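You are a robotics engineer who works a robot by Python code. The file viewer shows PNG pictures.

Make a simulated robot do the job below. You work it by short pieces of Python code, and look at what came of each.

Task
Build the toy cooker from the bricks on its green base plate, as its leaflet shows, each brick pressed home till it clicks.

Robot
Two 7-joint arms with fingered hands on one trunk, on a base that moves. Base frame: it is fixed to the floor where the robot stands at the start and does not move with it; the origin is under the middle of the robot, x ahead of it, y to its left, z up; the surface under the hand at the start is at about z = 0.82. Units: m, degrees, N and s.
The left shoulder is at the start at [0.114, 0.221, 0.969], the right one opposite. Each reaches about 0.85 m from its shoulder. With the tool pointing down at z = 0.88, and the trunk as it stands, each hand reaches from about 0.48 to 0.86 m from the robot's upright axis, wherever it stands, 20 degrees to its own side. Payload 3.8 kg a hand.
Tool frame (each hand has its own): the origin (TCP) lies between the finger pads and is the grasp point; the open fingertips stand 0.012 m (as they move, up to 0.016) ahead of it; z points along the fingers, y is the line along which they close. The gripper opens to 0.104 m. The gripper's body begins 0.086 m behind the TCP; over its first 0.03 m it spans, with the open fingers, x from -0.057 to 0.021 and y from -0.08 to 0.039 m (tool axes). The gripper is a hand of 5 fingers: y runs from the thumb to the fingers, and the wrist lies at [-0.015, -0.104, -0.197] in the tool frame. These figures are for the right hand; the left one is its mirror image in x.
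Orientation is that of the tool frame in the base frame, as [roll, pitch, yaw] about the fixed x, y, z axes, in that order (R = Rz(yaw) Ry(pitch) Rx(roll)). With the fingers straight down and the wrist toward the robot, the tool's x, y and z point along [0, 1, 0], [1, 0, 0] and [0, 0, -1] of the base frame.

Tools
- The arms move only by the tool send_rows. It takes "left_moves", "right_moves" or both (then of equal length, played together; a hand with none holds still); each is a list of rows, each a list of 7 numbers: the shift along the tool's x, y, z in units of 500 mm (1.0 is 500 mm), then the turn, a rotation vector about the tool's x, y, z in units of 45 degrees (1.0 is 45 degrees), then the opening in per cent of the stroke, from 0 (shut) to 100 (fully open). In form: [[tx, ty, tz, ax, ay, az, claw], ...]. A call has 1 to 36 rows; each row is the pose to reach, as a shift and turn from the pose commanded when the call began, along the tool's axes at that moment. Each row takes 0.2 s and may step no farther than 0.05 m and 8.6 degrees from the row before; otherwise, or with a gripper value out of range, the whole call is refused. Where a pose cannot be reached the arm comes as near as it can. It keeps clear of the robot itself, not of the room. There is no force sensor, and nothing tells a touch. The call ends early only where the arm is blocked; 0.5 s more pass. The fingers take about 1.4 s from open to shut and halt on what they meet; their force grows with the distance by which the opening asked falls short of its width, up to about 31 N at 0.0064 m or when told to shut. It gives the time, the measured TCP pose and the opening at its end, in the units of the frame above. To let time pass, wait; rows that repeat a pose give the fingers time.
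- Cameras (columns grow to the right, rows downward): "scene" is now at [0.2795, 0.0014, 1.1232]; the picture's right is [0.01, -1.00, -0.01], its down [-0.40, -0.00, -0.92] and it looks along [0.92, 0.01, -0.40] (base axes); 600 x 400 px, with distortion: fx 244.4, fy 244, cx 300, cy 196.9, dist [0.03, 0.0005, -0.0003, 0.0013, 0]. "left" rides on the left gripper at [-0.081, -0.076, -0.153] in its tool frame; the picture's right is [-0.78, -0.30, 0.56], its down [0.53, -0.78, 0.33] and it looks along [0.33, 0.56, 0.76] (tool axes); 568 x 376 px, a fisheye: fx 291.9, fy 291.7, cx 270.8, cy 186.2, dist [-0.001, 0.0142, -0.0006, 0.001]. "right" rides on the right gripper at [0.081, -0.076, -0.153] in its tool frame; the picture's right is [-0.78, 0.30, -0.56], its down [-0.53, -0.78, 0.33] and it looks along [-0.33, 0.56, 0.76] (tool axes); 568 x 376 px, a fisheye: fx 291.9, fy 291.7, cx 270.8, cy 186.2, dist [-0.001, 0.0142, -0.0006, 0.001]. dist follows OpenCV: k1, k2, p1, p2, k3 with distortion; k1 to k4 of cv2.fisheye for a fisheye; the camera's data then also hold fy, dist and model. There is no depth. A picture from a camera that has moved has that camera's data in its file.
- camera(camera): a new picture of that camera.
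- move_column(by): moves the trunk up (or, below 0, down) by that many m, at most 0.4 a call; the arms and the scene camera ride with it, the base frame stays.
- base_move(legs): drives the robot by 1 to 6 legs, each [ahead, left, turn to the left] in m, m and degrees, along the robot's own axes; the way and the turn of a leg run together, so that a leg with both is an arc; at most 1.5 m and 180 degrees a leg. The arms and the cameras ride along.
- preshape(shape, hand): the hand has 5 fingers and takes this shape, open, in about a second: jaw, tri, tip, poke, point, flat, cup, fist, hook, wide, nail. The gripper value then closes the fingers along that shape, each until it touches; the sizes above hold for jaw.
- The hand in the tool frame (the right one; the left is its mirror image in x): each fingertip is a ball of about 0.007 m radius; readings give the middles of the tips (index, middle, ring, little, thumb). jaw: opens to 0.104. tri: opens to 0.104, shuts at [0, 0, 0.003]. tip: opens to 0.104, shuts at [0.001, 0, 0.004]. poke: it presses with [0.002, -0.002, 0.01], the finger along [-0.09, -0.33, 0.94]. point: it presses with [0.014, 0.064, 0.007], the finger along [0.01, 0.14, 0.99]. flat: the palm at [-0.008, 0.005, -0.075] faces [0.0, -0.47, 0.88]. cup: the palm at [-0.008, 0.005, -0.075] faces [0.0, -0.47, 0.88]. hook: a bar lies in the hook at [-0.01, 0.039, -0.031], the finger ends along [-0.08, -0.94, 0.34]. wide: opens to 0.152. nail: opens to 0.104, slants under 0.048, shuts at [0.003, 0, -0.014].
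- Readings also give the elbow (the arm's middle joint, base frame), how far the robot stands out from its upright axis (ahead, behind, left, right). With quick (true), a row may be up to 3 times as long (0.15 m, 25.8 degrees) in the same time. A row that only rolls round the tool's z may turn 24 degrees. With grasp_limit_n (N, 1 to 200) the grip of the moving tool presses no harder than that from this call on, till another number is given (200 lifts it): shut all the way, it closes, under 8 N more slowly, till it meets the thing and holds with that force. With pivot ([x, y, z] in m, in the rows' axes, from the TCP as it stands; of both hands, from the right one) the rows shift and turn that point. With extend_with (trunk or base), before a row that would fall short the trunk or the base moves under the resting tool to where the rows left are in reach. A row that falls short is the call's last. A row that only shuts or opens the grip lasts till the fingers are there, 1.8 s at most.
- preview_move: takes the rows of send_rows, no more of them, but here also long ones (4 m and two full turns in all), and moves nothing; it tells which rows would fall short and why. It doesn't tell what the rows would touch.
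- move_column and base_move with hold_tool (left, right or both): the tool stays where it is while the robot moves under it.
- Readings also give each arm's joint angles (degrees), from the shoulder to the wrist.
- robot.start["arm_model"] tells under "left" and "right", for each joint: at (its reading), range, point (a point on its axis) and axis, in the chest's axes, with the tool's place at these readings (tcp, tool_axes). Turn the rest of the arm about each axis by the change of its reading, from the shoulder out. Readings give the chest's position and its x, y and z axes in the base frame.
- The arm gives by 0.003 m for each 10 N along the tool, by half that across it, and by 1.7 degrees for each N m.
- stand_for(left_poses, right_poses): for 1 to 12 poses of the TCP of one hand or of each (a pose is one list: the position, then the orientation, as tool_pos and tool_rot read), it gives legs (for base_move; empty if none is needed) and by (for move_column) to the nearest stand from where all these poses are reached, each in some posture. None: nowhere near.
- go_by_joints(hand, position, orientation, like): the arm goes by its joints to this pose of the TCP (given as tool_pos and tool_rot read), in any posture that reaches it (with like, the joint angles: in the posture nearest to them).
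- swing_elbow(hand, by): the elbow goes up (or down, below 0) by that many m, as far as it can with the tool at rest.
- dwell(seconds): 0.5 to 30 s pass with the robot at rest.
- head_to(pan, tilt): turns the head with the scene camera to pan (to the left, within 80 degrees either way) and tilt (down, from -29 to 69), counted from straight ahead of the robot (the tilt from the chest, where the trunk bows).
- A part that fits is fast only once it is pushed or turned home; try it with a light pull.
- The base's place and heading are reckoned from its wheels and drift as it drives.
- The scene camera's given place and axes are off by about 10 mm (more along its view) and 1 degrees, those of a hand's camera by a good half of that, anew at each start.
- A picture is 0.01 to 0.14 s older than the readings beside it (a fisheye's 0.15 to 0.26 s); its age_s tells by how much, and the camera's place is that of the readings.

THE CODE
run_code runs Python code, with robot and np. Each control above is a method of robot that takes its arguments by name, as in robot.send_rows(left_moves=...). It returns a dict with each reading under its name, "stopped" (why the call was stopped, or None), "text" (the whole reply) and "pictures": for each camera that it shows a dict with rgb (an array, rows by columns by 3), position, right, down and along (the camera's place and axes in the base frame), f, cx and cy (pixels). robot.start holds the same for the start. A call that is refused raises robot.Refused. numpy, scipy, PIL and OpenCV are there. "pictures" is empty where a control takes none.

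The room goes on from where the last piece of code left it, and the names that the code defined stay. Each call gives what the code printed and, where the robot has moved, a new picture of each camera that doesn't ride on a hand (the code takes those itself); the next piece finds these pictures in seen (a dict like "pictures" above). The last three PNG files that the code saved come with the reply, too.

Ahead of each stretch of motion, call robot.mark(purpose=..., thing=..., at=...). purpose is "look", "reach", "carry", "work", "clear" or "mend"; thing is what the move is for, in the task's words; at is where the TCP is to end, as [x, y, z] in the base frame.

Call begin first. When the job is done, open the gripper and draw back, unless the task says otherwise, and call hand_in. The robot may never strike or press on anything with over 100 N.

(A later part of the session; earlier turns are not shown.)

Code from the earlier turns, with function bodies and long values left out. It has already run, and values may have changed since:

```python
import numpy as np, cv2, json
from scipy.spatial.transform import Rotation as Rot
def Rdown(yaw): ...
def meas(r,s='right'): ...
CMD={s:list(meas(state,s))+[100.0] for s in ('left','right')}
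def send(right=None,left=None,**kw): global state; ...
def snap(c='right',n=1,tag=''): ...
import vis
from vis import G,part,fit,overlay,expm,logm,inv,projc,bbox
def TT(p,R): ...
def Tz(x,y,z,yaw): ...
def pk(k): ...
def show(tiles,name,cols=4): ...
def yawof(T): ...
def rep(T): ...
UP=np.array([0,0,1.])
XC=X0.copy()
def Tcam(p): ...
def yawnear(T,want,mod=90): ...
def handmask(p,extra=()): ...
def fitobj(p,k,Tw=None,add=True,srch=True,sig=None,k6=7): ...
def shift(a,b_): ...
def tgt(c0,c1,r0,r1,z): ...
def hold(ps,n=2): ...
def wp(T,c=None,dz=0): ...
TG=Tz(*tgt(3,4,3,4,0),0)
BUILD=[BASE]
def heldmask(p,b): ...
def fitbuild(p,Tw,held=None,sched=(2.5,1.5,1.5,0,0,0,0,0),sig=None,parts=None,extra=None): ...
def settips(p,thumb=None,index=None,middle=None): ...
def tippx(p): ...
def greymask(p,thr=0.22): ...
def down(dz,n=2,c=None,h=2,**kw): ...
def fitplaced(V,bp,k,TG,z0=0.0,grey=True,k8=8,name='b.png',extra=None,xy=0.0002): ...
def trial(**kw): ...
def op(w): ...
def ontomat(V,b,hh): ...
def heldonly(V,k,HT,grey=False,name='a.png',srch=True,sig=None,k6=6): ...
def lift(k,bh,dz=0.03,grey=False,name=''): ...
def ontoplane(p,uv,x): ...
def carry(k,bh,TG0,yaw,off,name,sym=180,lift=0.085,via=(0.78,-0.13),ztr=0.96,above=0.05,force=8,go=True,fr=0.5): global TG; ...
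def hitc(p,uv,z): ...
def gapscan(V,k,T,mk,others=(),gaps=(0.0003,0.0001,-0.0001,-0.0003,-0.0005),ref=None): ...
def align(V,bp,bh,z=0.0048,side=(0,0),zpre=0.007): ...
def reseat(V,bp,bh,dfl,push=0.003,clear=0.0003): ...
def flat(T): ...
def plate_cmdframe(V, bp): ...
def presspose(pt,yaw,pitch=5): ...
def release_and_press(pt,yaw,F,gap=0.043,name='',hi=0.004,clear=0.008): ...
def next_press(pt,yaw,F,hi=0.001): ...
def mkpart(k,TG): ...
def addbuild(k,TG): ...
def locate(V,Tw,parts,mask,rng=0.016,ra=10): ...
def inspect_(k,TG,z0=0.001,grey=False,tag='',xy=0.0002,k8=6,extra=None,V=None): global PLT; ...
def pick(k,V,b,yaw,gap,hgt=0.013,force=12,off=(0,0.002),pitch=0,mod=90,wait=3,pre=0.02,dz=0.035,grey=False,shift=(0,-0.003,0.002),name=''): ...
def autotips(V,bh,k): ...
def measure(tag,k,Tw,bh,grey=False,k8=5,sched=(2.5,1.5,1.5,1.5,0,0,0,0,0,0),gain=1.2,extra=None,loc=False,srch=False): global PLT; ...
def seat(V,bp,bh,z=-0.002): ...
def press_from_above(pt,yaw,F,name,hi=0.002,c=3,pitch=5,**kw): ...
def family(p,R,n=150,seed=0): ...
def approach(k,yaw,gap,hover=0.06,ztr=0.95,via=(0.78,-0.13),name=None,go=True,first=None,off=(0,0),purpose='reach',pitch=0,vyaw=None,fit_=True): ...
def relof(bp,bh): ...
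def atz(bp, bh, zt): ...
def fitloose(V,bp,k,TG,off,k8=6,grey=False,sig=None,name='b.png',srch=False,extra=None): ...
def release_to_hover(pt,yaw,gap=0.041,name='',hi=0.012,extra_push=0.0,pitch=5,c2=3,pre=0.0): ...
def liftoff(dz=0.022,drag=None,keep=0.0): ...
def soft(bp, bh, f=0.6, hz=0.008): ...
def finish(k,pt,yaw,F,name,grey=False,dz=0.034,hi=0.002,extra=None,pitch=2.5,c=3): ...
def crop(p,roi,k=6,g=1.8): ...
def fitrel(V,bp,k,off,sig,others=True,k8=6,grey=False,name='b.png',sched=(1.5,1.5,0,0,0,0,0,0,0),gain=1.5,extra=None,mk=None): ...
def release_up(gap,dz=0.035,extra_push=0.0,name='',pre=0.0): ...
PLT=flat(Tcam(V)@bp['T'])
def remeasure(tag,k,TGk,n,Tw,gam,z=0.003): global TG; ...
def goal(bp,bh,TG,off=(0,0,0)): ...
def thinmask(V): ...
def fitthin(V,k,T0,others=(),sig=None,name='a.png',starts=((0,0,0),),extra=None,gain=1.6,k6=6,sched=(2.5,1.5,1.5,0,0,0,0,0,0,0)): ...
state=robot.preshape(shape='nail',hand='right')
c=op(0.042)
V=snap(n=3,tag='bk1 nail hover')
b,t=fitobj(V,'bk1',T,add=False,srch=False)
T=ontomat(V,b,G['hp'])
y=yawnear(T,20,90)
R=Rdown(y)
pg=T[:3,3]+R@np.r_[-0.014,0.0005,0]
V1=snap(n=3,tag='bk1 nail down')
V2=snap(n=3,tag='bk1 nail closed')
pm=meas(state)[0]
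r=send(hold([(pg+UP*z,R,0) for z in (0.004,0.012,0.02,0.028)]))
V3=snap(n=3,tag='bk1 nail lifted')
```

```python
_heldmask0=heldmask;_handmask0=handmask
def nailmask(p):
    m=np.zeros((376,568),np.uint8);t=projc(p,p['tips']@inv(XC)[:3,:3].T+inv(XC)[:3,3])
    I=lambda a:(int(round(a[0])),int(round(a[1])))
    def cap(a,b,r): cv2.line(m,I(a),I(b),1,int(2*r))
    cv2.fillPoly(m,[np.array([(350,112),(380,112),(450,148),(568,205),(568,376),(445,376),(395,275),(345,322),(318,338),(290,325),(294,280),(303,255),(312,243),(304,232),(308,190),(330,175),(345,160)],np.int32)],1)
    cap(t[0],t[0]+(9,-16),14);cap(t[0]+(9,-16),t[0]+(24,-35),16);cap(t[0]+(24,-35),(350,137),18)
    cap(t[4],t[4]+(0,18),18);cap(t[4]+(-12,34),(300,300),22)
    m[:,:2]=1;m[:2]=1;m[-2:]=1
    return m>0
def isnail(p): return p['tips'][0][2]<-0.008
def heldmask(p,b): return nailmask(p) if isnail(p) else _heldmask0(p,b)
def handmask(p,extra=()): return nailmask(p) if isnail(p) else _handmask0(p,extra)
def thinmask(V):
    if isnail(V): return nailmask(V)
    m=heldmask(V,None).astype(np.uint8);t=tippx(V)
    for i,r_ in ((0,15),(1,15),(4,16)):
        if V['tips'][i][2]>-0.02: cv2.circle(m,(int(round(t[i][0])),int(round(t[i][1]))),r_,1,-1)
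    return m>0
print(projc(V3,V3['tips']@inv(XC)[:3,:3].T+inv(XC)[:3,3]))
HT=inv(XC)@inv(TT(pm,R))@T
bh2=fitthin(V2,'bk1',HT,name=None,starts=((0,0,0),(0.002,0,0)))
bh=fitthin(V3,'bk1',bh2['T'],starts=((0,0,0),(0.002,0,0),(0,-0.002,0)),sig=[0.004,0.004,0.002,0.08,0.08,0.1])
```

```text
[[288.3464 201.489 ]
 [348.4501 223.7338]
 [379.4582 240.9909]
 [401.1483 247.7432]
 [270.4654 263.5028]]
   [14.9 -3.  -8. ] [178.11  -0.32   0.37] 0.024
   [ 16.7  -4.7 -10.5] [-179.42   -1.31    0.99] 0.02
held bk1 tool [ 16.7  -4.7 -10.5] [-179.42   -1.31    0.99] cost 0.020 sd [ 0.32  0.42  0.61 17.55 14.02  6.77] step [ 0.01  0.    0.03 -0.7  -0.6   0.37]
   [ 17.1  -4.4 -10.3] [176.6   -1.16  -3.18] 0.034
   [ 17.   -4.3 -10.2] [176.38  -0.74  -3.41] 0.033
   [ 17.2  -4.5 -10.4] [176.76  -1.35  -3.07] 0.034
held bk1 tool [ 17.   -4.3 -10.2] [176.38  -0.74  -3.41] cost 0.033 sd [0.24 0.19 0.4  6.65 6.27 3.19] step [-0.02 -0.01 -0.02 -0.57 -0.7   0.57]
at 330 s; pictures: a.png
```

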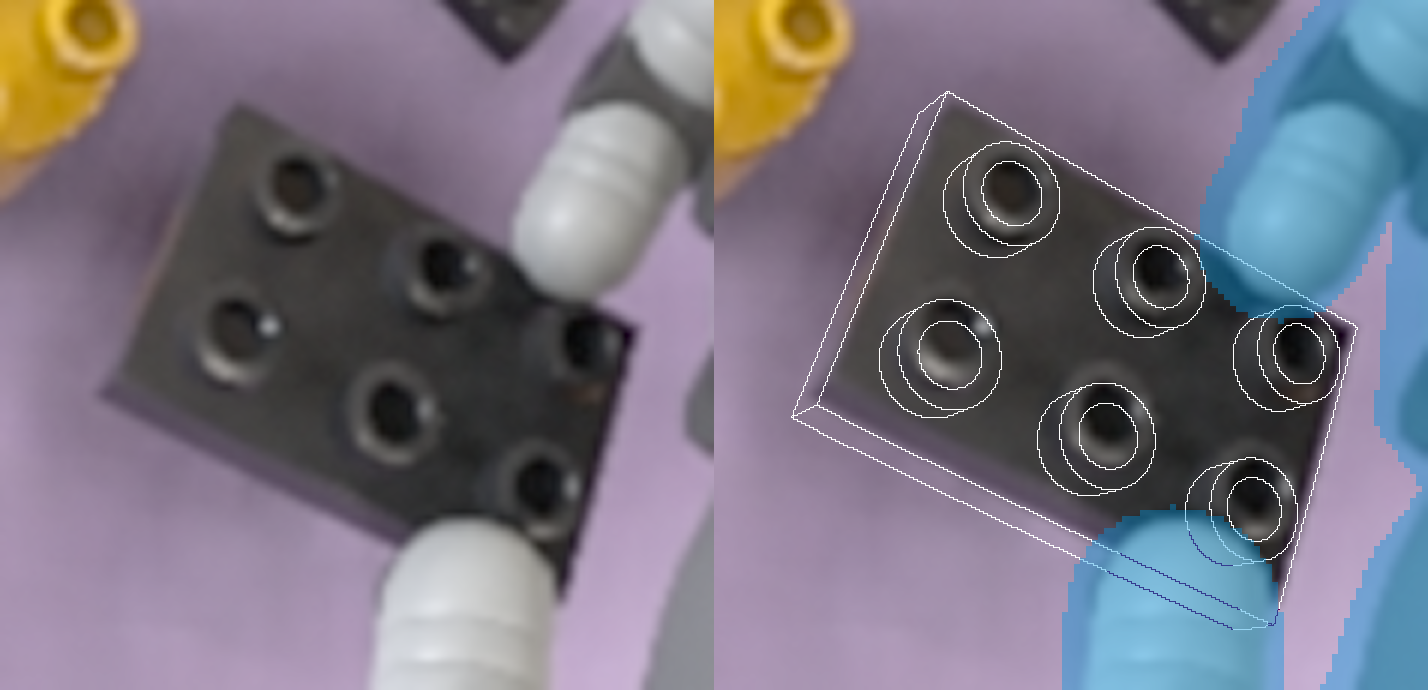

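```python
def fitthin(V,k,T0,others=(),sig=None,name='a.png',starts=((0,0,0),),extra=None,gain=1.6,k6=6,sched=(1.5,1.5,0,0,0,0,0),g1=0.8,g2=2.2,mk=None):
    mk=thinmask(V) if mk is None else mk;best=None;keep=G['gam'];G['gam']=g1
    if extra is not None: mk=mk|extra
    oth=[dict(x,free=False) for x in others]
    for s in starts:
        bb=dict(T=inv(XC)@TT(s,np.eye(3))@XC@T0,parts=pk(k),sig=sig or [0.004,0.004,0.003,0.06,0.06,0.1])
        o=fit(V,[bb]+oth,mk,sched=sched,margin=6)
        if len(starts)>1:print('  ',rep(XC@bb['T']),round(o['cost'],3))
        if best is None or o['cost']<best[1]['cost']:best=(bb,o)
    bb,o=best;print('held',k,'g1 tool',rep(XC@bb['T']),'cost %.3f'%o['cost'],'sd',np.round(np.sqrt(np.diag(bb['C']))*1000,2))
    if g2:
        G['gam']=g2;bb['T1']=bb['T'].copy();o=fit(V,[bb]+oth,mk,sched=(0,0,0,0,0),margin=5)
        print('held',k,'g2 tool',rep(XC@bb['T']),'cost %.3f'%o['cost'],'sd',np.round(np.sqrt(np.diag(bb['C']))*1000,2),'step',np.round(bb['step']*1000,2))
    G['gam']=keep
    if name: show(list(overlay(V,list(others)+[bb],o['roi'],min(k6,880//(o['roi'][2]-o['roi'][0])),mk,gain)),name)
    return bb
bh=fitthin(V3,'bk1',HT,starts=((0,0,0),(0.002,0,0),(0.002,0.002,0),(0.003,0.001,0.001)))
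```

```text
[16.6 -3.7 -8.9] [177.2   -1.14  -3.03] 0.28
   [16.1 -2.8 -7.9] [178.98  -2.43  -2.14] 0.292
   [14.1 -0.1 -4. ] [-179.02   -5.1    -0.8 ] 0.192
   [14.1 -0.2 -4.1] [-179.02   -5.04   -0.78] 0.191
held bk1 g1 tool [14.1 -0.2 -4.1] [-179.02   -5.04   -0.78] cost 0.191 sd [0.11 0.13 0.22 4.23 3.61 2.06]
held bk1 g2 tool [14.3 -0.5 -5. ] [-179.25   -4.64   -1.01] cost 0.027 sd [0.21 0.23 0.41 7.75 6.9  3.66] step [-0.02 -0.01 -0.02 -0.39 -0.74  0.35]
at 330 s; pictures: a.png
```

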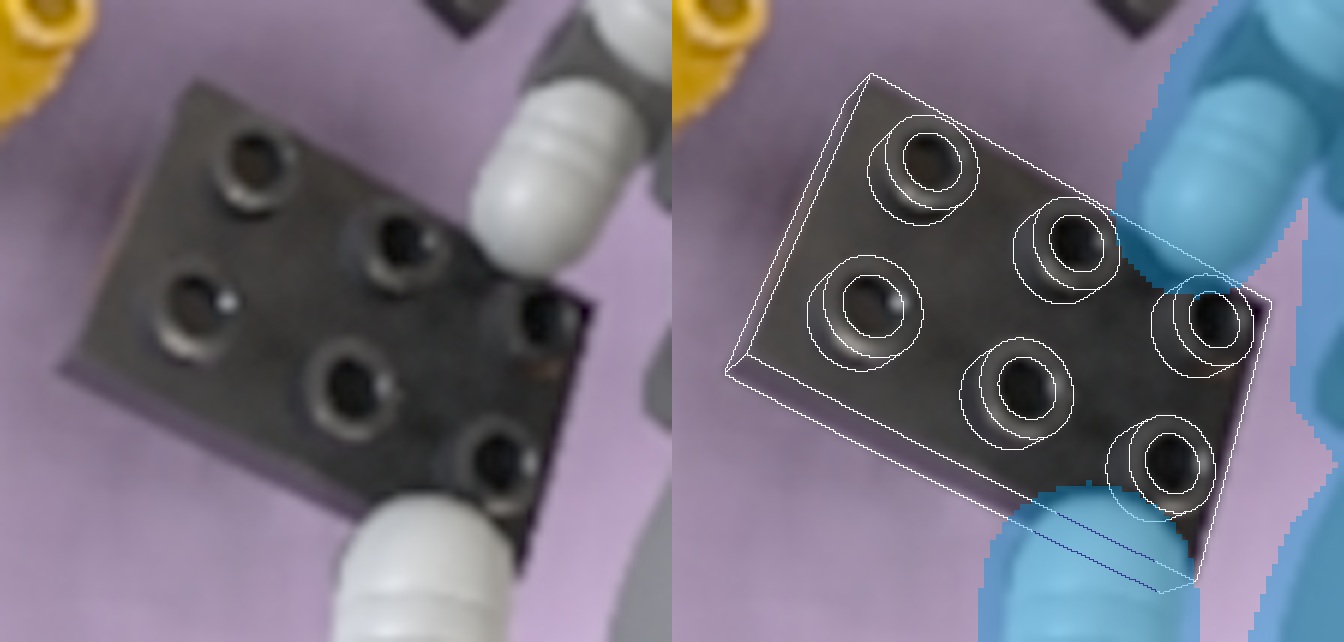

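```python
def measure2(tag,k,Tw,bh,loc=False,starts=((0,0,0),),extra=None,k6=6,gain=1.6,sig=None,others=True):
    global PLT
    V=snap(n=3,tag=tag)
    if loc:
        roi=bbox(V,bh['T'],bh['parts'],3);lab=vis.render(V,[bh],roi)[1][1::3,1::3];s=np.zeros((376,568),np.uint8);s[roi[1]:roi[3],roi[0]:roi[2]]=lab>0
        Tw=locate(V,flat(Tw),BUILD,heldmask(V,None)|(cv2.dilate(s,np.ones((11,11),np.uint8))>0),rng=0.008,ra=5)
    G['gam']=1.0;bp,o1,mk1=fitbuild(V,Tw,bh,sched=(2.5,1.5,1.5,0,0,0),extra=extra)
    G['gam']=2.2;bp,o1,mk1=fitbuild(V,Tcam(V)@bp['T'],bh,sched=(0,0,0,0),extra=extra)
    PLT=flat(Tcam(V)@bp['T'])
    bh=fitthin(V,k,bh['T'],[bp] if others else [],sig=sig,name=None,starts=starts,extra=extra)
    roi=np.array(bbox(V,bh['T'],bh['parts'],8))+[-14,-8,6,10];roi=list(np.clip(roi,0,[568,376,568,376]))
    show(list(overlay(V,[bp,bh],roi,min(k6,880//(roi[2]-roi[0])),thinmask(V),gain)),'b.png')
    print('REL g1',rep(relof(bp,dict(T=bh['T1']))),' g2',rep(relof(bp,bh)));return V,bp,bh
TG0=Tz(*tgt(1,3,1,2,9),0)
carry('bk1',bh,TG0,yawof(PLT)+90,off=(0,-0.001,0.014),name='black 2x3 plate',sym=180,fr=0.3,via=(0.765,-0.18),lift=0.06,ztr=0.95,above=0.025,force=5,go=False)
```

```text
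23 bad 0 minelbow 1.011 margin 11 end elbow [ 0.329 -0.474  1.011] q [ 129  135 -100  106   85  -68  -10]
every row is in reach
at 330 s; pictures: scene
```

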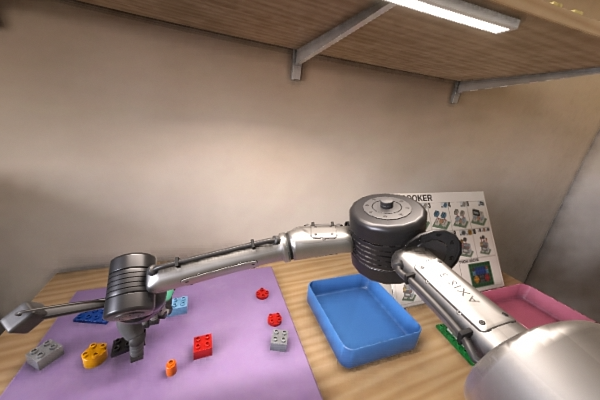

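```python
carry('bk1',bh,TG0,yawof(PLT)+90,off=(0,-0.001,0.017),name='black 2x3 plate',sym=180,fr=0.3,via=(0.765,-0.18),lift=0.06,ztr=0.95,above=0.025,force=5)
V,bp,bh=measure2('bk1 over','bk1',PLT,bh,loc=True,starts=((0,0,0),(0,0,0.003),(0.001,0.001,0.001)))
print(state['right_fingertips'])
```

```text
23 bad 0 minelbow 1.011 margin 11 end elbow [ 0.329 -0.474  1.011] q [ 129  135 -100  106   85  -69  -10]
every row is in reach
right t 334.4 pos [ 0.7485 -0.4686  0.8959] err mm [ 0.7 -1.3 -0.2] rot err [ 0.18 -0.2   0.22] w 0.0254 elbow [0.3306, -0.4692, 1.0112] q [130.1, 134.9, -100.1, 105.5, 84.4, -69.4, -10.2]
build world [ 765.5 -475.6  827.7] [ -0.06   0.16 -80.39] cost 0.322 sd [0.04 0.07 0.15 1.69 1.15 0.88] step [-0.   -0.02  0.02  0.19  0.28  0.08]
build world [ 765.6 -475.9  827.8] [  0.14  -0.15 -80.51] cost 0.290 sd [0.03 0.08 0.15 1.9  0.86 0.74] step [-0.   -0.01  0.03  0.25 -0.18 -0.03]
   [12.9 -0.7 -2.4] [-175.86  -11.73   -1.95] 0.415
   [12.9 -0.4 -1.6] [-178.22  -14.38   -0.76] 0.362
   [12.9 -0.6 -2.5] [-174.77  -12.08   -1.75] 0.44
held bk1 g1 tool [12.9 -0.4 -1.6] [-178.22  -14.38   -0.76] cost 0.362 sd [0.05 0.15 0.22 5.31 5.05 2.41]
held bk1 g2 tool [13.2 -0.6 -2.5] [-178.77  -14.85   -0.83] cost 0.182 sd [0.03 0.14 0.21 5.49 4.45 1.67] step [ 0.01  0.01  0.01 -1.34 -1.57  0.61]
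REL g1 [ 0.9 -2.7 13.5] [-1.1  -9.46 -0.15]  g2 [ 0.6 -3.  14.4] [-0.54 -9.93 -0.09]
[[0.0035, 0.0207, -0.0119], [-0.0088, -0.0028, -0.0571], [-0.025, -0.006, -0.0642], [-0.0369, -0.0054, -0.0693], [0.0021, -0.0222, -0.0151]]
at 334 s; pictures: scene, b.png
```

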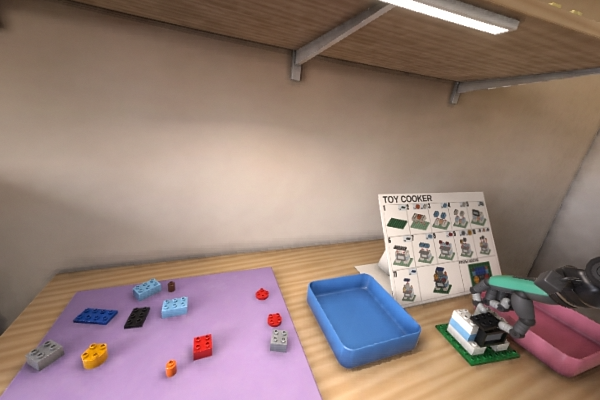

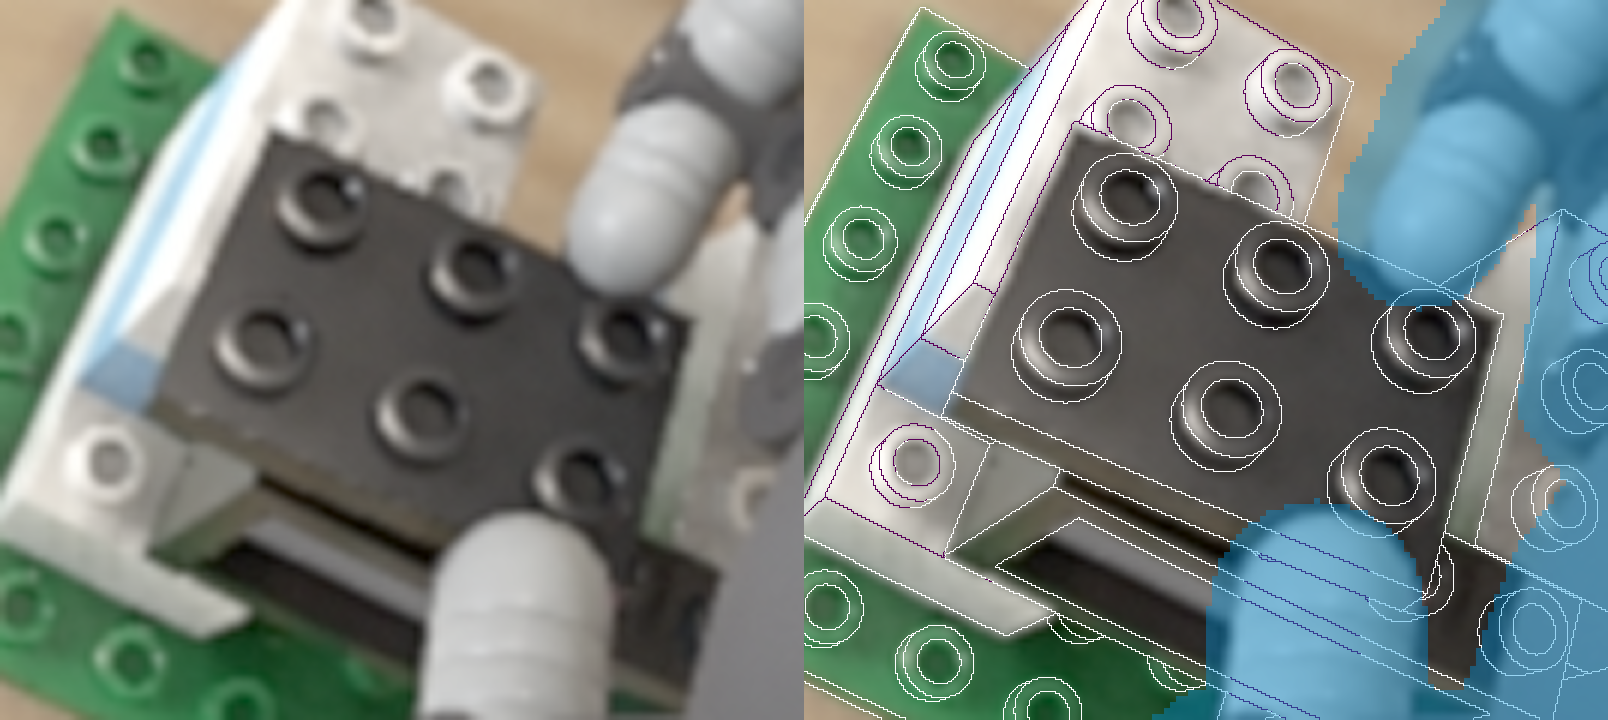

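```python
def level(bp,bh,c=(0.0015,0,-0.009)):
    Tt=XC@bh['T'];n=(XC@bp['T'])[:3,2];z=Tt[:3,2]
    a=np.arctan2(np.cross(z,n)[1],z[0]*n[0]+z[2]*n[2])
    M=TT(c,np.eye(3))@TT([0,0,0],Rot.from_rotvec([0,a,0]).as_matrix())@TT(-np.array(c),np.eye(3))
    b=dict(bh,T=inv(XC)@M@Tt);print('levelled REL',rep(relof(bp,b)));return b
bl=level(bp,bh)
Tg=goal(bp,bl,TG,(0,0,0.0046));Tp=goal(bp,bl,TG,(0,0,0.012));Tw=Tcam(V)@bp['T'];c=0
print(np.round((Tg[:3,3]-CMD['right'][0])*1000,1))
send(hold([wp(Tp,c),wp(Tg,c,0.004),wp(Tg,c,0.001),wp(Tg,c)]))
V,bp,bh=measure2('bk1 al','bk1',Tw,bl,starts=((0,0,0),(0,0,0.002),(-0.001,0.001,0.001)))
print(state['right_fingertips'])
```

```text
levelled REL [-0.2 -3.  16.6] [-0.4   0.01  0.  ]
[  3.9  -0.1 -11.9]
right t 335.8 pos [ 0.7527 -0.468   0.8847] err mm [ 1.  -0.5  0.5] rot err [-0.02 -0.23  0.19] w 0.0254 elbow [0.3267, -0.4709, 1.0095] q [130.3, 134.9, -102.0, 104.9, 83.9, -67.1, -10.7]
build world [ 767.3 -474.3  826.5] [ -0.06   0.19 -80.37] cost 0.316 sd [0.03 0.07 0.13 1.49 1.09 0.8 ] step [ 0.   -0.01 -0.   -0.22  0.21 -0.13]
build world [ 767.3 -474.6  826.6] [  0.02  -0.15 -80.53] cost 0.289 sd [0.03 0.08 0.13 1.76 0.83 0.71] step [-0.    0.    0.    0.02 -0.18  0.03]
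   [13.6 -0.5 -3.3] [-179.06   -7.17   -1.16] 0.321
   [13.7 -0.5 -3.1] [-179.69   -8.08   -0.7 ] 0.293
   [13.6 -0.6 -3.4] [-178.62   -6.74   -1.37] 0.329
held bk1 g1 tool [13.7 -0.5 -3.1] [-179.69   -8.08   -0.7 ] cost 0.293 sd [0.09 0.17 0.25 5.14 4.68 2.53]
held bk1 g2 tool [13.5  0.1 -3.1] [179.1   -9.13  -1.09] cost 0.153 sd [0.06 0.2  0.32 7.2  5.35 2.39] step [-0.01 -0.07 -0.09 -3.23  1.36 -0.05]
REL g1 [0.4 1.7 4.2] [ 0.98 -3.27 -0.07]  g2 [0.7 2.3 4.2] [ 2.23 -4.33  0.3 ]
[[0.0035, 0.0207, -0.0119], [-0.0088, -0.0028, -0.0571], [-0.025, -0.006, -0.0642], [-0.0369, -0.0054, -0.0693], [0.0021, -0.0222, -0.0151]]
at 336 s; pictures: scene, b.png
```

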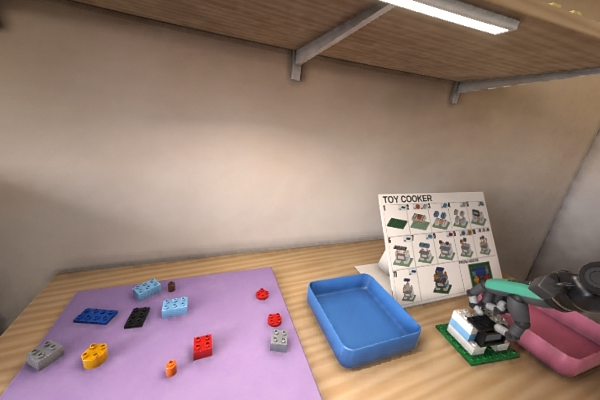

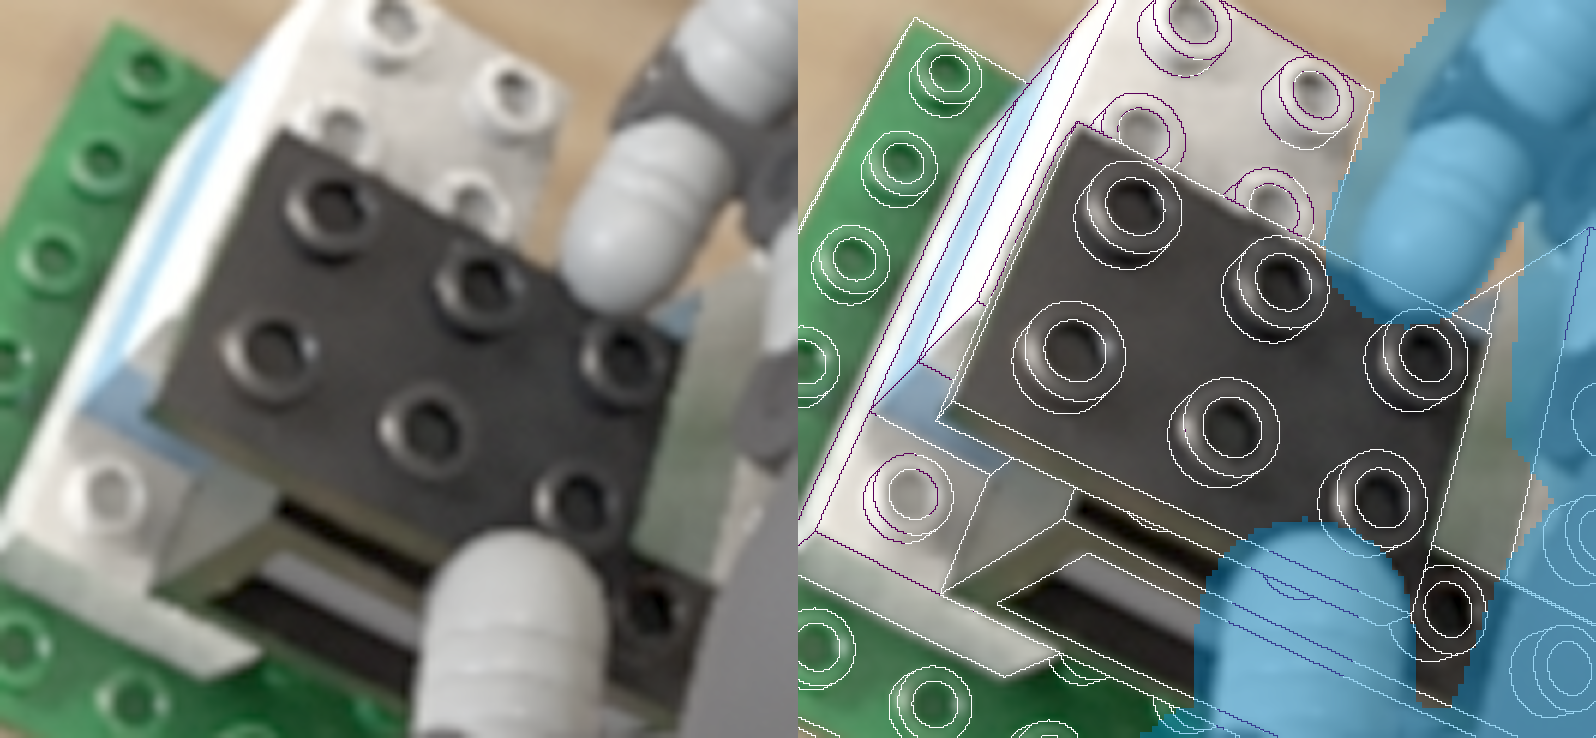

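```python
ex,ey=PLT[:3,0],PLT[:3,1];p,R,c=CMD['right'];d=0.0004*ex-0.0012*ey
robot.mark(purpose='work',thing='set the black 2x3 plate onto its studs',at=[float(x) for x in p+d-0.003*UP])
send(hold([(p+d,R,c),(p+d-UP*0.001,R,c),(p+d-UP*0.0028,R,c)]))
bl=level(bp,dict(bh,T=bh['T1']))
V,bp,bh=measure2('bk1 seat','bk1',PLT,bl,starts=((0,0,0),(0,0,0.001),(-0.001,0.001,0.001)),sig=[0.004,0.004,0.003,0.015,0.04,0.05])
print(state['right_fingertips'])
```

```text
right t 336.9 pos [ 0.7517 -0.4694  0.8822] err mm [ 1.1 -1.3  0.8] rot err [-0.02 -0.23  0.19] w 0.0267 elbow [0.3271, -0.4716, 1.0085] q [130.2, 135.2, -102.3, 104.9, 83.9, -66.8, -11.0]
levelled REL [0.2 1.7 5. ] [ 1.02 -0.01  0.  ]
build world [ 766.8 -475.5  827.9] [ -0.08   0.17 -80.3 ] cost 0.357 sd [0.04 0.07 0.14 1.6  1.1  0.86] step [ 0.    0.01 -0.    0.31  0.07  0.07]
build world [ 766.8 -475.8  828.1] [  0.04  -0.1  -80.48] cost 0.333 sd [0.03 0.08 0.14 1.83 0.86 0.76] step [ 0.    0.    0.    0.13 -0.1   0.04]
   [14.2 -1.2 -5.3] [179.91  -3.96  -1.34] 0.34
   [14.  -0.4 -4.1] [178.24  -5.16  -0.72] 0.314
   [14.2 -1.3 -5.5] [-179.64   -3.74   -1.37] 0.343
held bk1 g1 tool [14.  -0.4 -4.1] [178.24  -5.16  -0.72] cost 0.314 sd [0.1  0.17 0.28 5.15 5.25 2.78]
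held bk1 g2 tool [13.9 -0.3 -5.4] [-178.85   -8.74   -0.31] cost 0.183 sd [0.06 0.21 0.3  6.31 5.   2.27] step [-0.03 -0.14  0.01  5.82  8.99 -0.95]
REL g1 [0.3 0.6 2.8] [ 2.94 -0.46 -0.03]  g2 [0.5 0.6 4.2] [ 0.   -4.03 -0.5 ]
[[0.0033, 0.0196, -0.0133], [-0.0088, -0.0028, -0.0571], [-0.0256, -0.0054, -0.064], [-0.0369, -0.0054, -0.0693], [0.0021, -0.0222, -0.0151]]
at 337 s; pictures: scene, b.png
```

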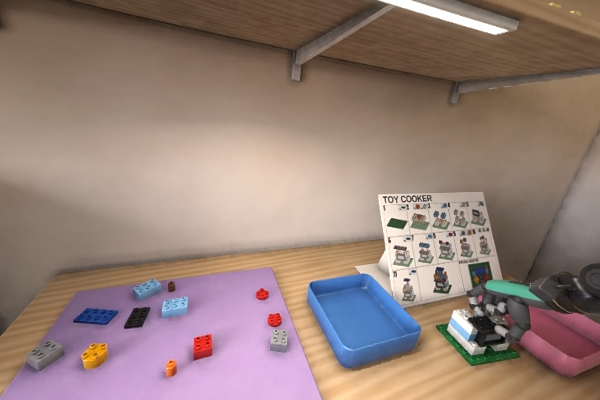

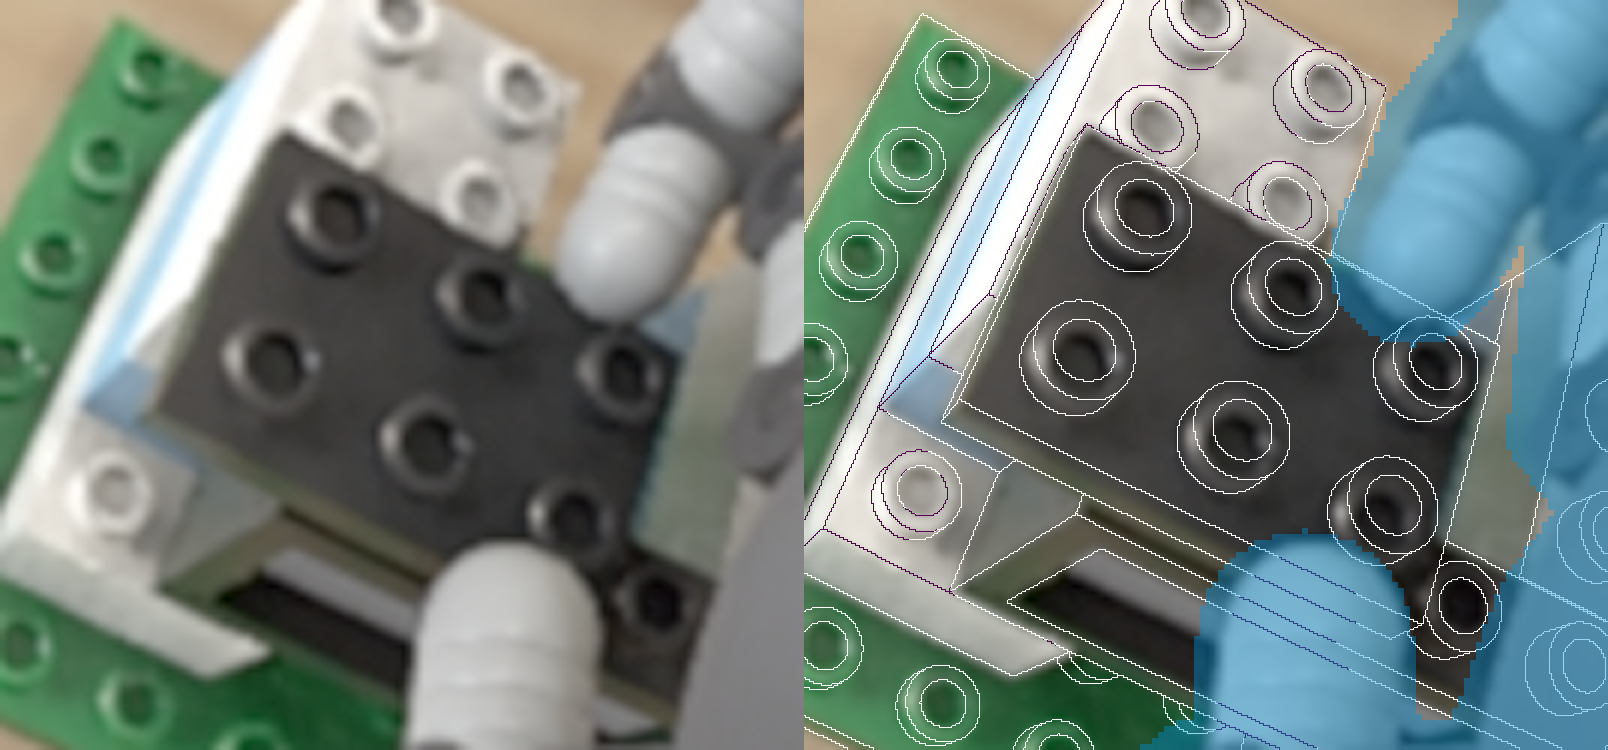

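```python
def studmask(V,b,rad=0.0062):
    q=b['parts'][0];P=G['P'];hz=vis.dims(q)[2];m=np.zeros((376*4,568*4),np.uint8)
    for i in range(q['nx']):
        for j in range(q['ny']):
            a=np.linspace(0,2*np.pi,24);X=np.c_[(i+0.5-q['nx']/2)*P+rad*np.cos(a),(j+0.5-q['ny']/2)*P+rad*np.sin(a),np.full(24,hz+G['hs']*0.8)]
            uv=projc(V,X@b['T'][:3,:3].T+b['T'][:3,3]);cv2.fillPoly(m,[np.round((uv+0.5)*4).astype(np.int32)],1)
    return cv2.resize(m.astype(np.float32),(568,376),interpolation=cv2.INTER_AREA)<0.5
b0=dict(bh,T=bh['T1'])
for gam in (0.7,1.0):
    G['gam']=gam
    for nm,mk in (('studs',thinmask(V)|studmask(V,b0)),('all',thinmask(V))):
        for sg in ([0.003,0.003,0.003,0.001,0.001,0.05],[0.003,0.003,0.003,0.05,0.05,0.05]):
            print(gam,nm,end=' ');bx=fitrel(V,bp,'bk1',(0.0002,0.0004,0.003),sg,others=(nm=='all'),name=None,mk=mk,sched=(0,)*8)
G['gam']=2.2
roi=list(np.array(bbox(V,b0['T'],b0['parts'],8))+[-14,-8,6,10])
show(list(overlay(V,[bp,bx],roi,6,None,2.0)),'b.png')
```

```text
0.7 studs REL bk1 [-0.7 -1.8  6.2] [0.   0.   0.32] cost 0.562 sd [0.27 0.41 0.71 1.   1.   5.6 ] tool [15.2 -2.7 -7.4] [-178.79   -4.69   -1.06]
0.7 studs REL bk1 [-0.4 -0.5  4.7] [ 3.02 -0.29  0.13] cost 0.515 sd [ 0.35  0.46  0.74 15.47 12.73  5.93] tool [14.8 -1.5 -5.9] [178.17  -4.98  -0.88]
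0.7 all REL bk1 [ 0.1 -0.4  4.3] [0.02 0.02 0.07] cost 0.366 sd [0.1  0.16 0.27 0.99 0.99 2.43] tool [14.3 -1.4 -5.6] [-178.84   -4.67   -0.81]
0.7 all REL bk1 [0.4 0.7 2.5] [ 3.43 -0.57 -0.06] cost 0.326 sd [0.11 0.17 0.29 5.47 5.38 2.76] tool [13.9 -0.3 -3.8] [177.75  -5.27  -0.69]
1.0 studs REL bk1 [-0.2 -1.7  6.3] [ 0.   -0.    0.03] cost 0.410 sd [0.28 0.43 0.74 1.   1.   6.26] tool [14.8 -2.6 -7.6] [-178.82   -4.7    -0.77]
1.0 studs REL bk1 [-0.2 -1.5  6.3] [ 1.55 -1.22 -0.15] cost 0.398 sd [ 0.42  0.58  0.86 19.65 17.4   8.34] tool [14.8 -2.4 -7.6] [179.62  -5.92  -0.61]
1.0 all REL bk1 [ 0.2 -0.4  4.5] [0.01 0.02 0.25] cost 0.308 sd [0.08 0.15 0.24 0.99 0.98 2.3 ] tool [14.2 -1.3 -5.8] [-178.8    -4.67   -0.98]
1.0 all REL bk1 [0.4 0.6 3. ] [ 3.07 -0.62  0.1 ] cost 0.286 sd [0.09 0.17 0.27 5.55 5.02 2.68] tool [13.9 -0.4 -4.3] [178.12  -5.31  -0.85]
at 337 s; pictures: b.png
```

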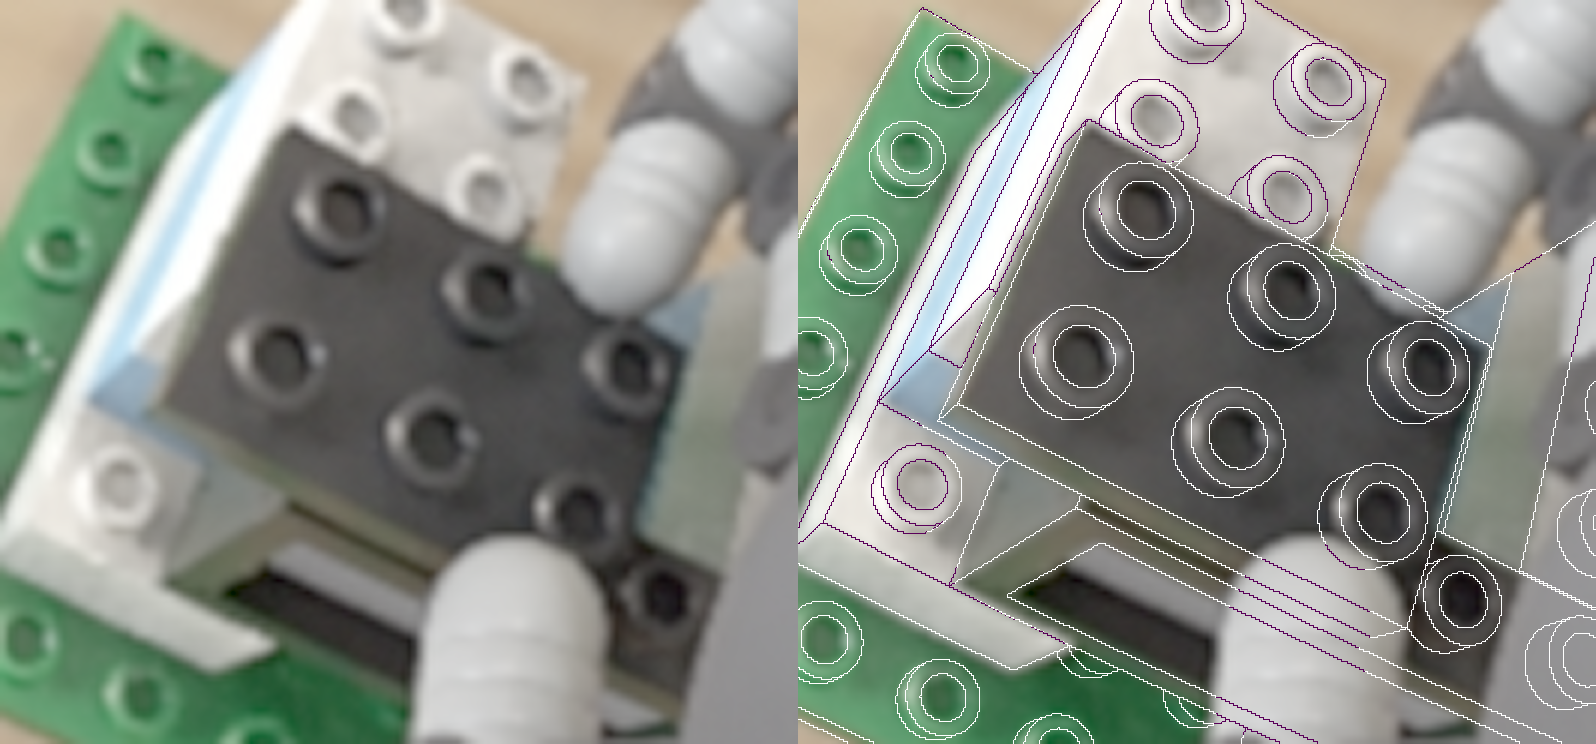

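```python
def measure3(tag,k,Tw,bh,sig=None,gam=0.9,k6=6,gain=2.0,extra=None,loc=False,starts=((0,0,0),)):
    global PLT
    V=snap(n=3,tag=tag)
    if loc:
        roi=bbox(V,bh['T'],bh['parts'],3);lab=vis.render(V,[bh],roi)[1][1::3,1::3];s=np.zeros((376,568),np.uint8);s[roi[1]:roi[3],roi[0]:roi[2]]=lab>0
        Tw=locate(V,flat(Tw),BUILD,heldmask(V,None)|(cv2.dilate(s,np.ones((11,11),np.uint8))>0),rng=0.008,ra=5)
    G['gam']=1.0;bp,o1,mk1=fitbuild(V,Tw,bh,sched=(2.5,1.5,1.5,0,0,0,0,0),extra=extra);PLT=flat(Tcam(V)@bp['T'])
    bh=fitthin(V,k,bh['T'],[bp],sig=sig,name=None,extra=extra,g1=gam,g2=None,sched=(1.5,0,0,0,0,0,0,0,0),starts=starts)
    roi=np.array(bbox(V,bh['T'],bh['parts'],8))+[-14,-8,6,10];roi=list(np.clip(roi,0,[568,376,568,376]))
    show(list(overlay(V,[bp,bh],roi,min(k6,880//(roi[2]-roi[0])),thinmask(V),gain)),'b.png')
    print('REL',rep(relof(bp,bh)));return V,bp,bh
G['gam']=1.0
p,R,c=CMD['right'];d=0.0002*ex+0.0008*ey
send(hold([(p+d*0.6+UP*0.0003,R,c),(p+d,R,c),(p+d-UP*0.0015,R,c)]))
V,bp,bh=measure3('bk1 seat2','bk1',PLT,bx);print(state['right_fingertips'])
```

```text
right t 338.0 pos [ 0.7526 -0.4677  0.8817] err mm [1.2 0.4 1.8] rot err [-0.02 -0.23  0.19] w 0.0267 elbow [0.3276, -0.4737, 1.0062] q [130.2, 135.0, -102.5, 104.6, 83.9, -66.6, -11.0]
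build world [ 766.4 -475.9  827.6] [  0.04   0.17 -80.42] cost 0.362 sd [0.04 0.07 0.14 1.58 1.1  0.86] step [-0.   -0.   -0.   -0.02  0.02 -0.  ]
held bk1 g1 tool [14.1 -0.2 -4.5] [177.88  -3.34  -0.68] cost 0.281 sd [0.09 0.16 0.25 5.03 4.69 2.56]
REL [0.3 0.8 2.2] [ 3.39  1.09 -0.12]
[[0.0033, 0.0196, -0.0133], [-0.0088, -0.0028, -0.0571], [-0.0256, -0.0054, -0.064], [-0.0369, -0.0054, -0.0693], [0.0021, -0.0222, -0.0151]]
at 338 s; pictures: scene, b.png
```

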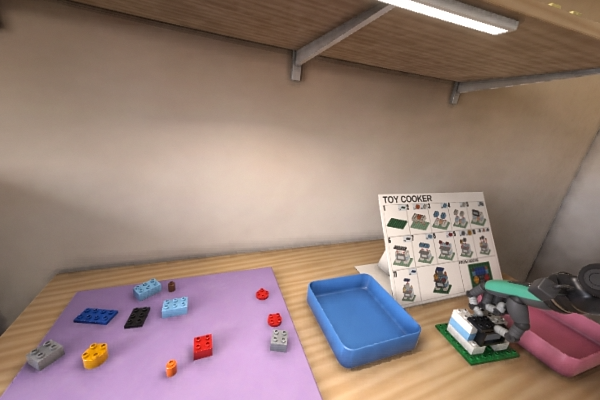

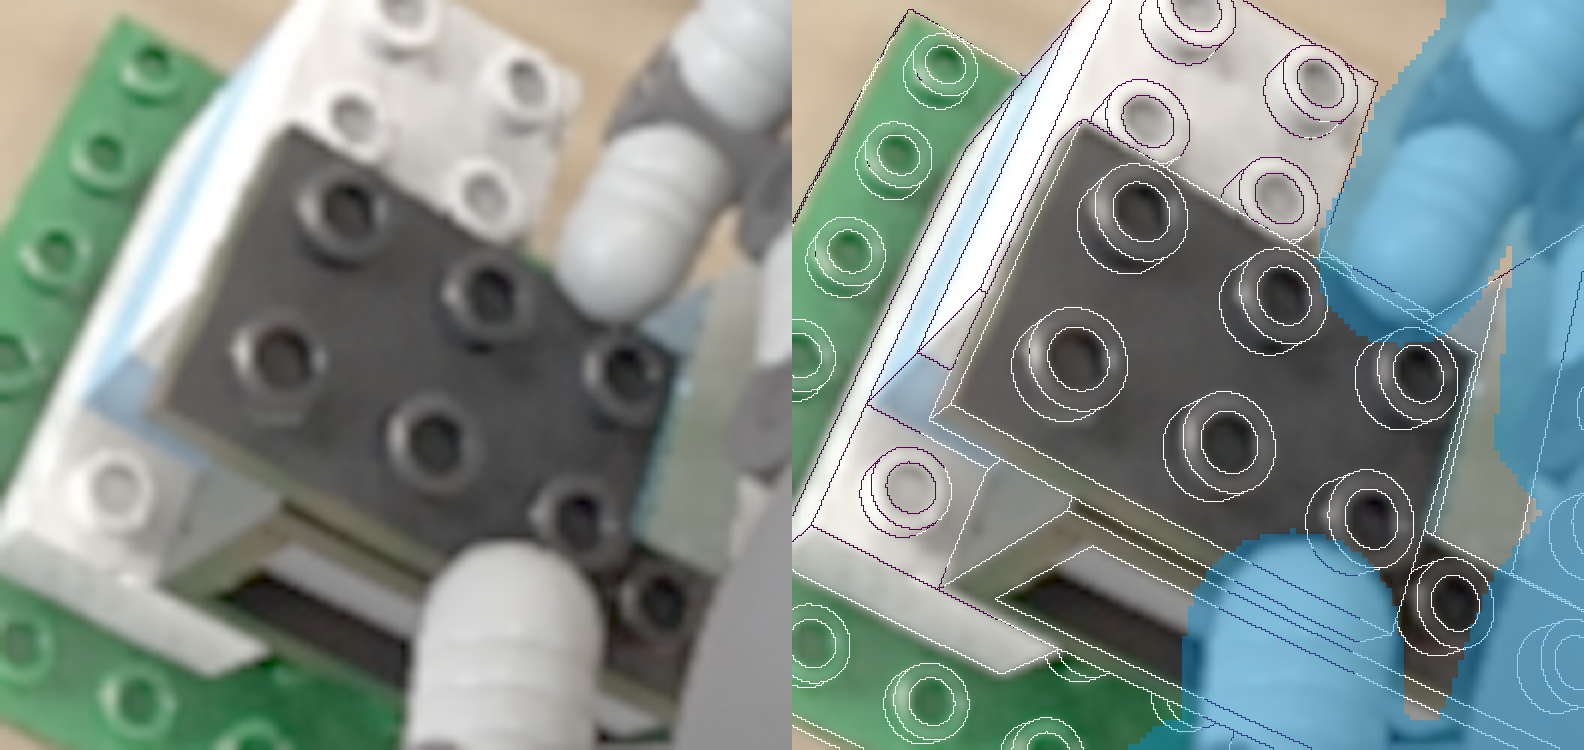

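```python
down(0.003,n=2)
V,bp,bh=measure3('bk1 seat3','bk1',PLT,bh);print(state['right_fingertips'])
```

```text
right t 338.9 pos [ 0.7515 -0.4684  0.8812] err mm [ 0.1 -0.3  4.3] rot err [-0.   -0.33  0.18] w 0.0275 elbow [0.3292, -0.4735, 1.009] q [130.2, 135.1, -102.8, 104.6, 83.9, -66.2, -11.2]
build world [ 767.6 -475.6  827.4] [  0.04   0.12 -80.36] cost 0.352 sd [0.03 0.07 0.13 1.49 1.05 0.83] step [ 0.   -0.    0.    0.01  0.   -0.04]
held bk1 g1 tool [14.3  0.1 -5.6] [179.02   0.27  -0.71] cost 0.237 sd [0.1  0.15 0.23 4.8  4.43 2.47]
REL [0.3 0.7 2. ] [2.39 4.74 0.01]
[[0.0033, 0.0196, -0.0133], [-0.0088, -0.0028, -0.0571], [-0.0256, -0.0054, -0.064], [-0.0369, -0.0054, -0.0693], [0.0021, -0.0222, -0.0151]]
at 339 s; pictures: scene, b.png
```

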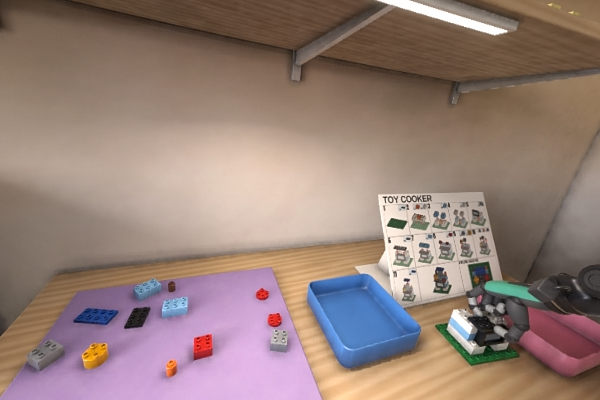

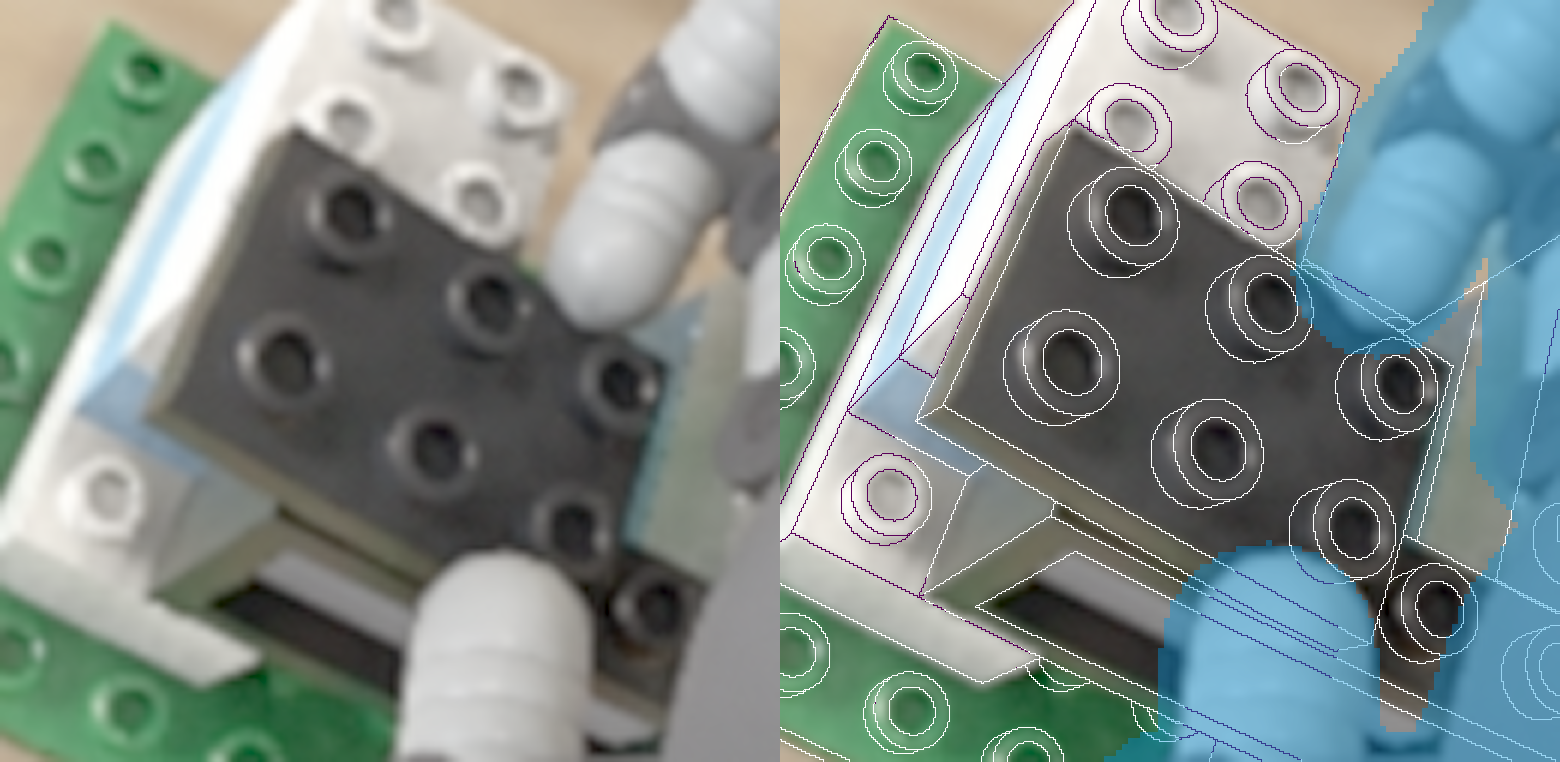

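```python
CONT=-0.007
pt=tgt(1,3,1,2,10)+np.array([0.0005,0.0005,0])
release_to_hover(pt,0,name='the black 2x3 plate',gap=0.041,pitch=0,hi=0.01,c2=2)
V,bp,b=measure3('bk1 free','bk1',PLT,dict(bh,T=inv(Tcam(snap()))@PLT@inv(bp['T'])@bh['T']),loc=True);print(state['right_fingertips'])
```

```text
right t 342.6 pos [ 0.7484 -0.4549  0.8992] err mm [-0.   0.2  0.6] rot err [ 0.15 -0.28  0.16] w 0.0146 elbow [0.3279, -0.4754, 1.0162] q [128.3, 134.6, -100.0, 110.1, 80.0, -68.6, -7.4]
build world [ 768.9 -474.9  827.3] [ -0.06   0.32 -80.52] cost 0.305 sd [0.05 0.08 0.16 1.68 1.21 0.92] step [-0.   -0.    0.02  0.17 -0.03 -0.02]
held bk1 g1 tool [-0.1  1.  11.9] [176.72   4.59   0.42] cost 0.295 sd [0.2  0.22 0.37 7.35 5.61 3.1 ]
REL [0.6 0.6 1.4] [ 3.52  4.36 -0.03]
[[0.0029, 0.0127, -0.0127], [-0.0092, -0.0031, -0.0479], [-0.0254, -0.007, -0.0557], [-0.0356, -0.0078, -0.062], [0.0015, -0.0171, -0.0146]]
at 343 s; pictures: scene, b.png
```

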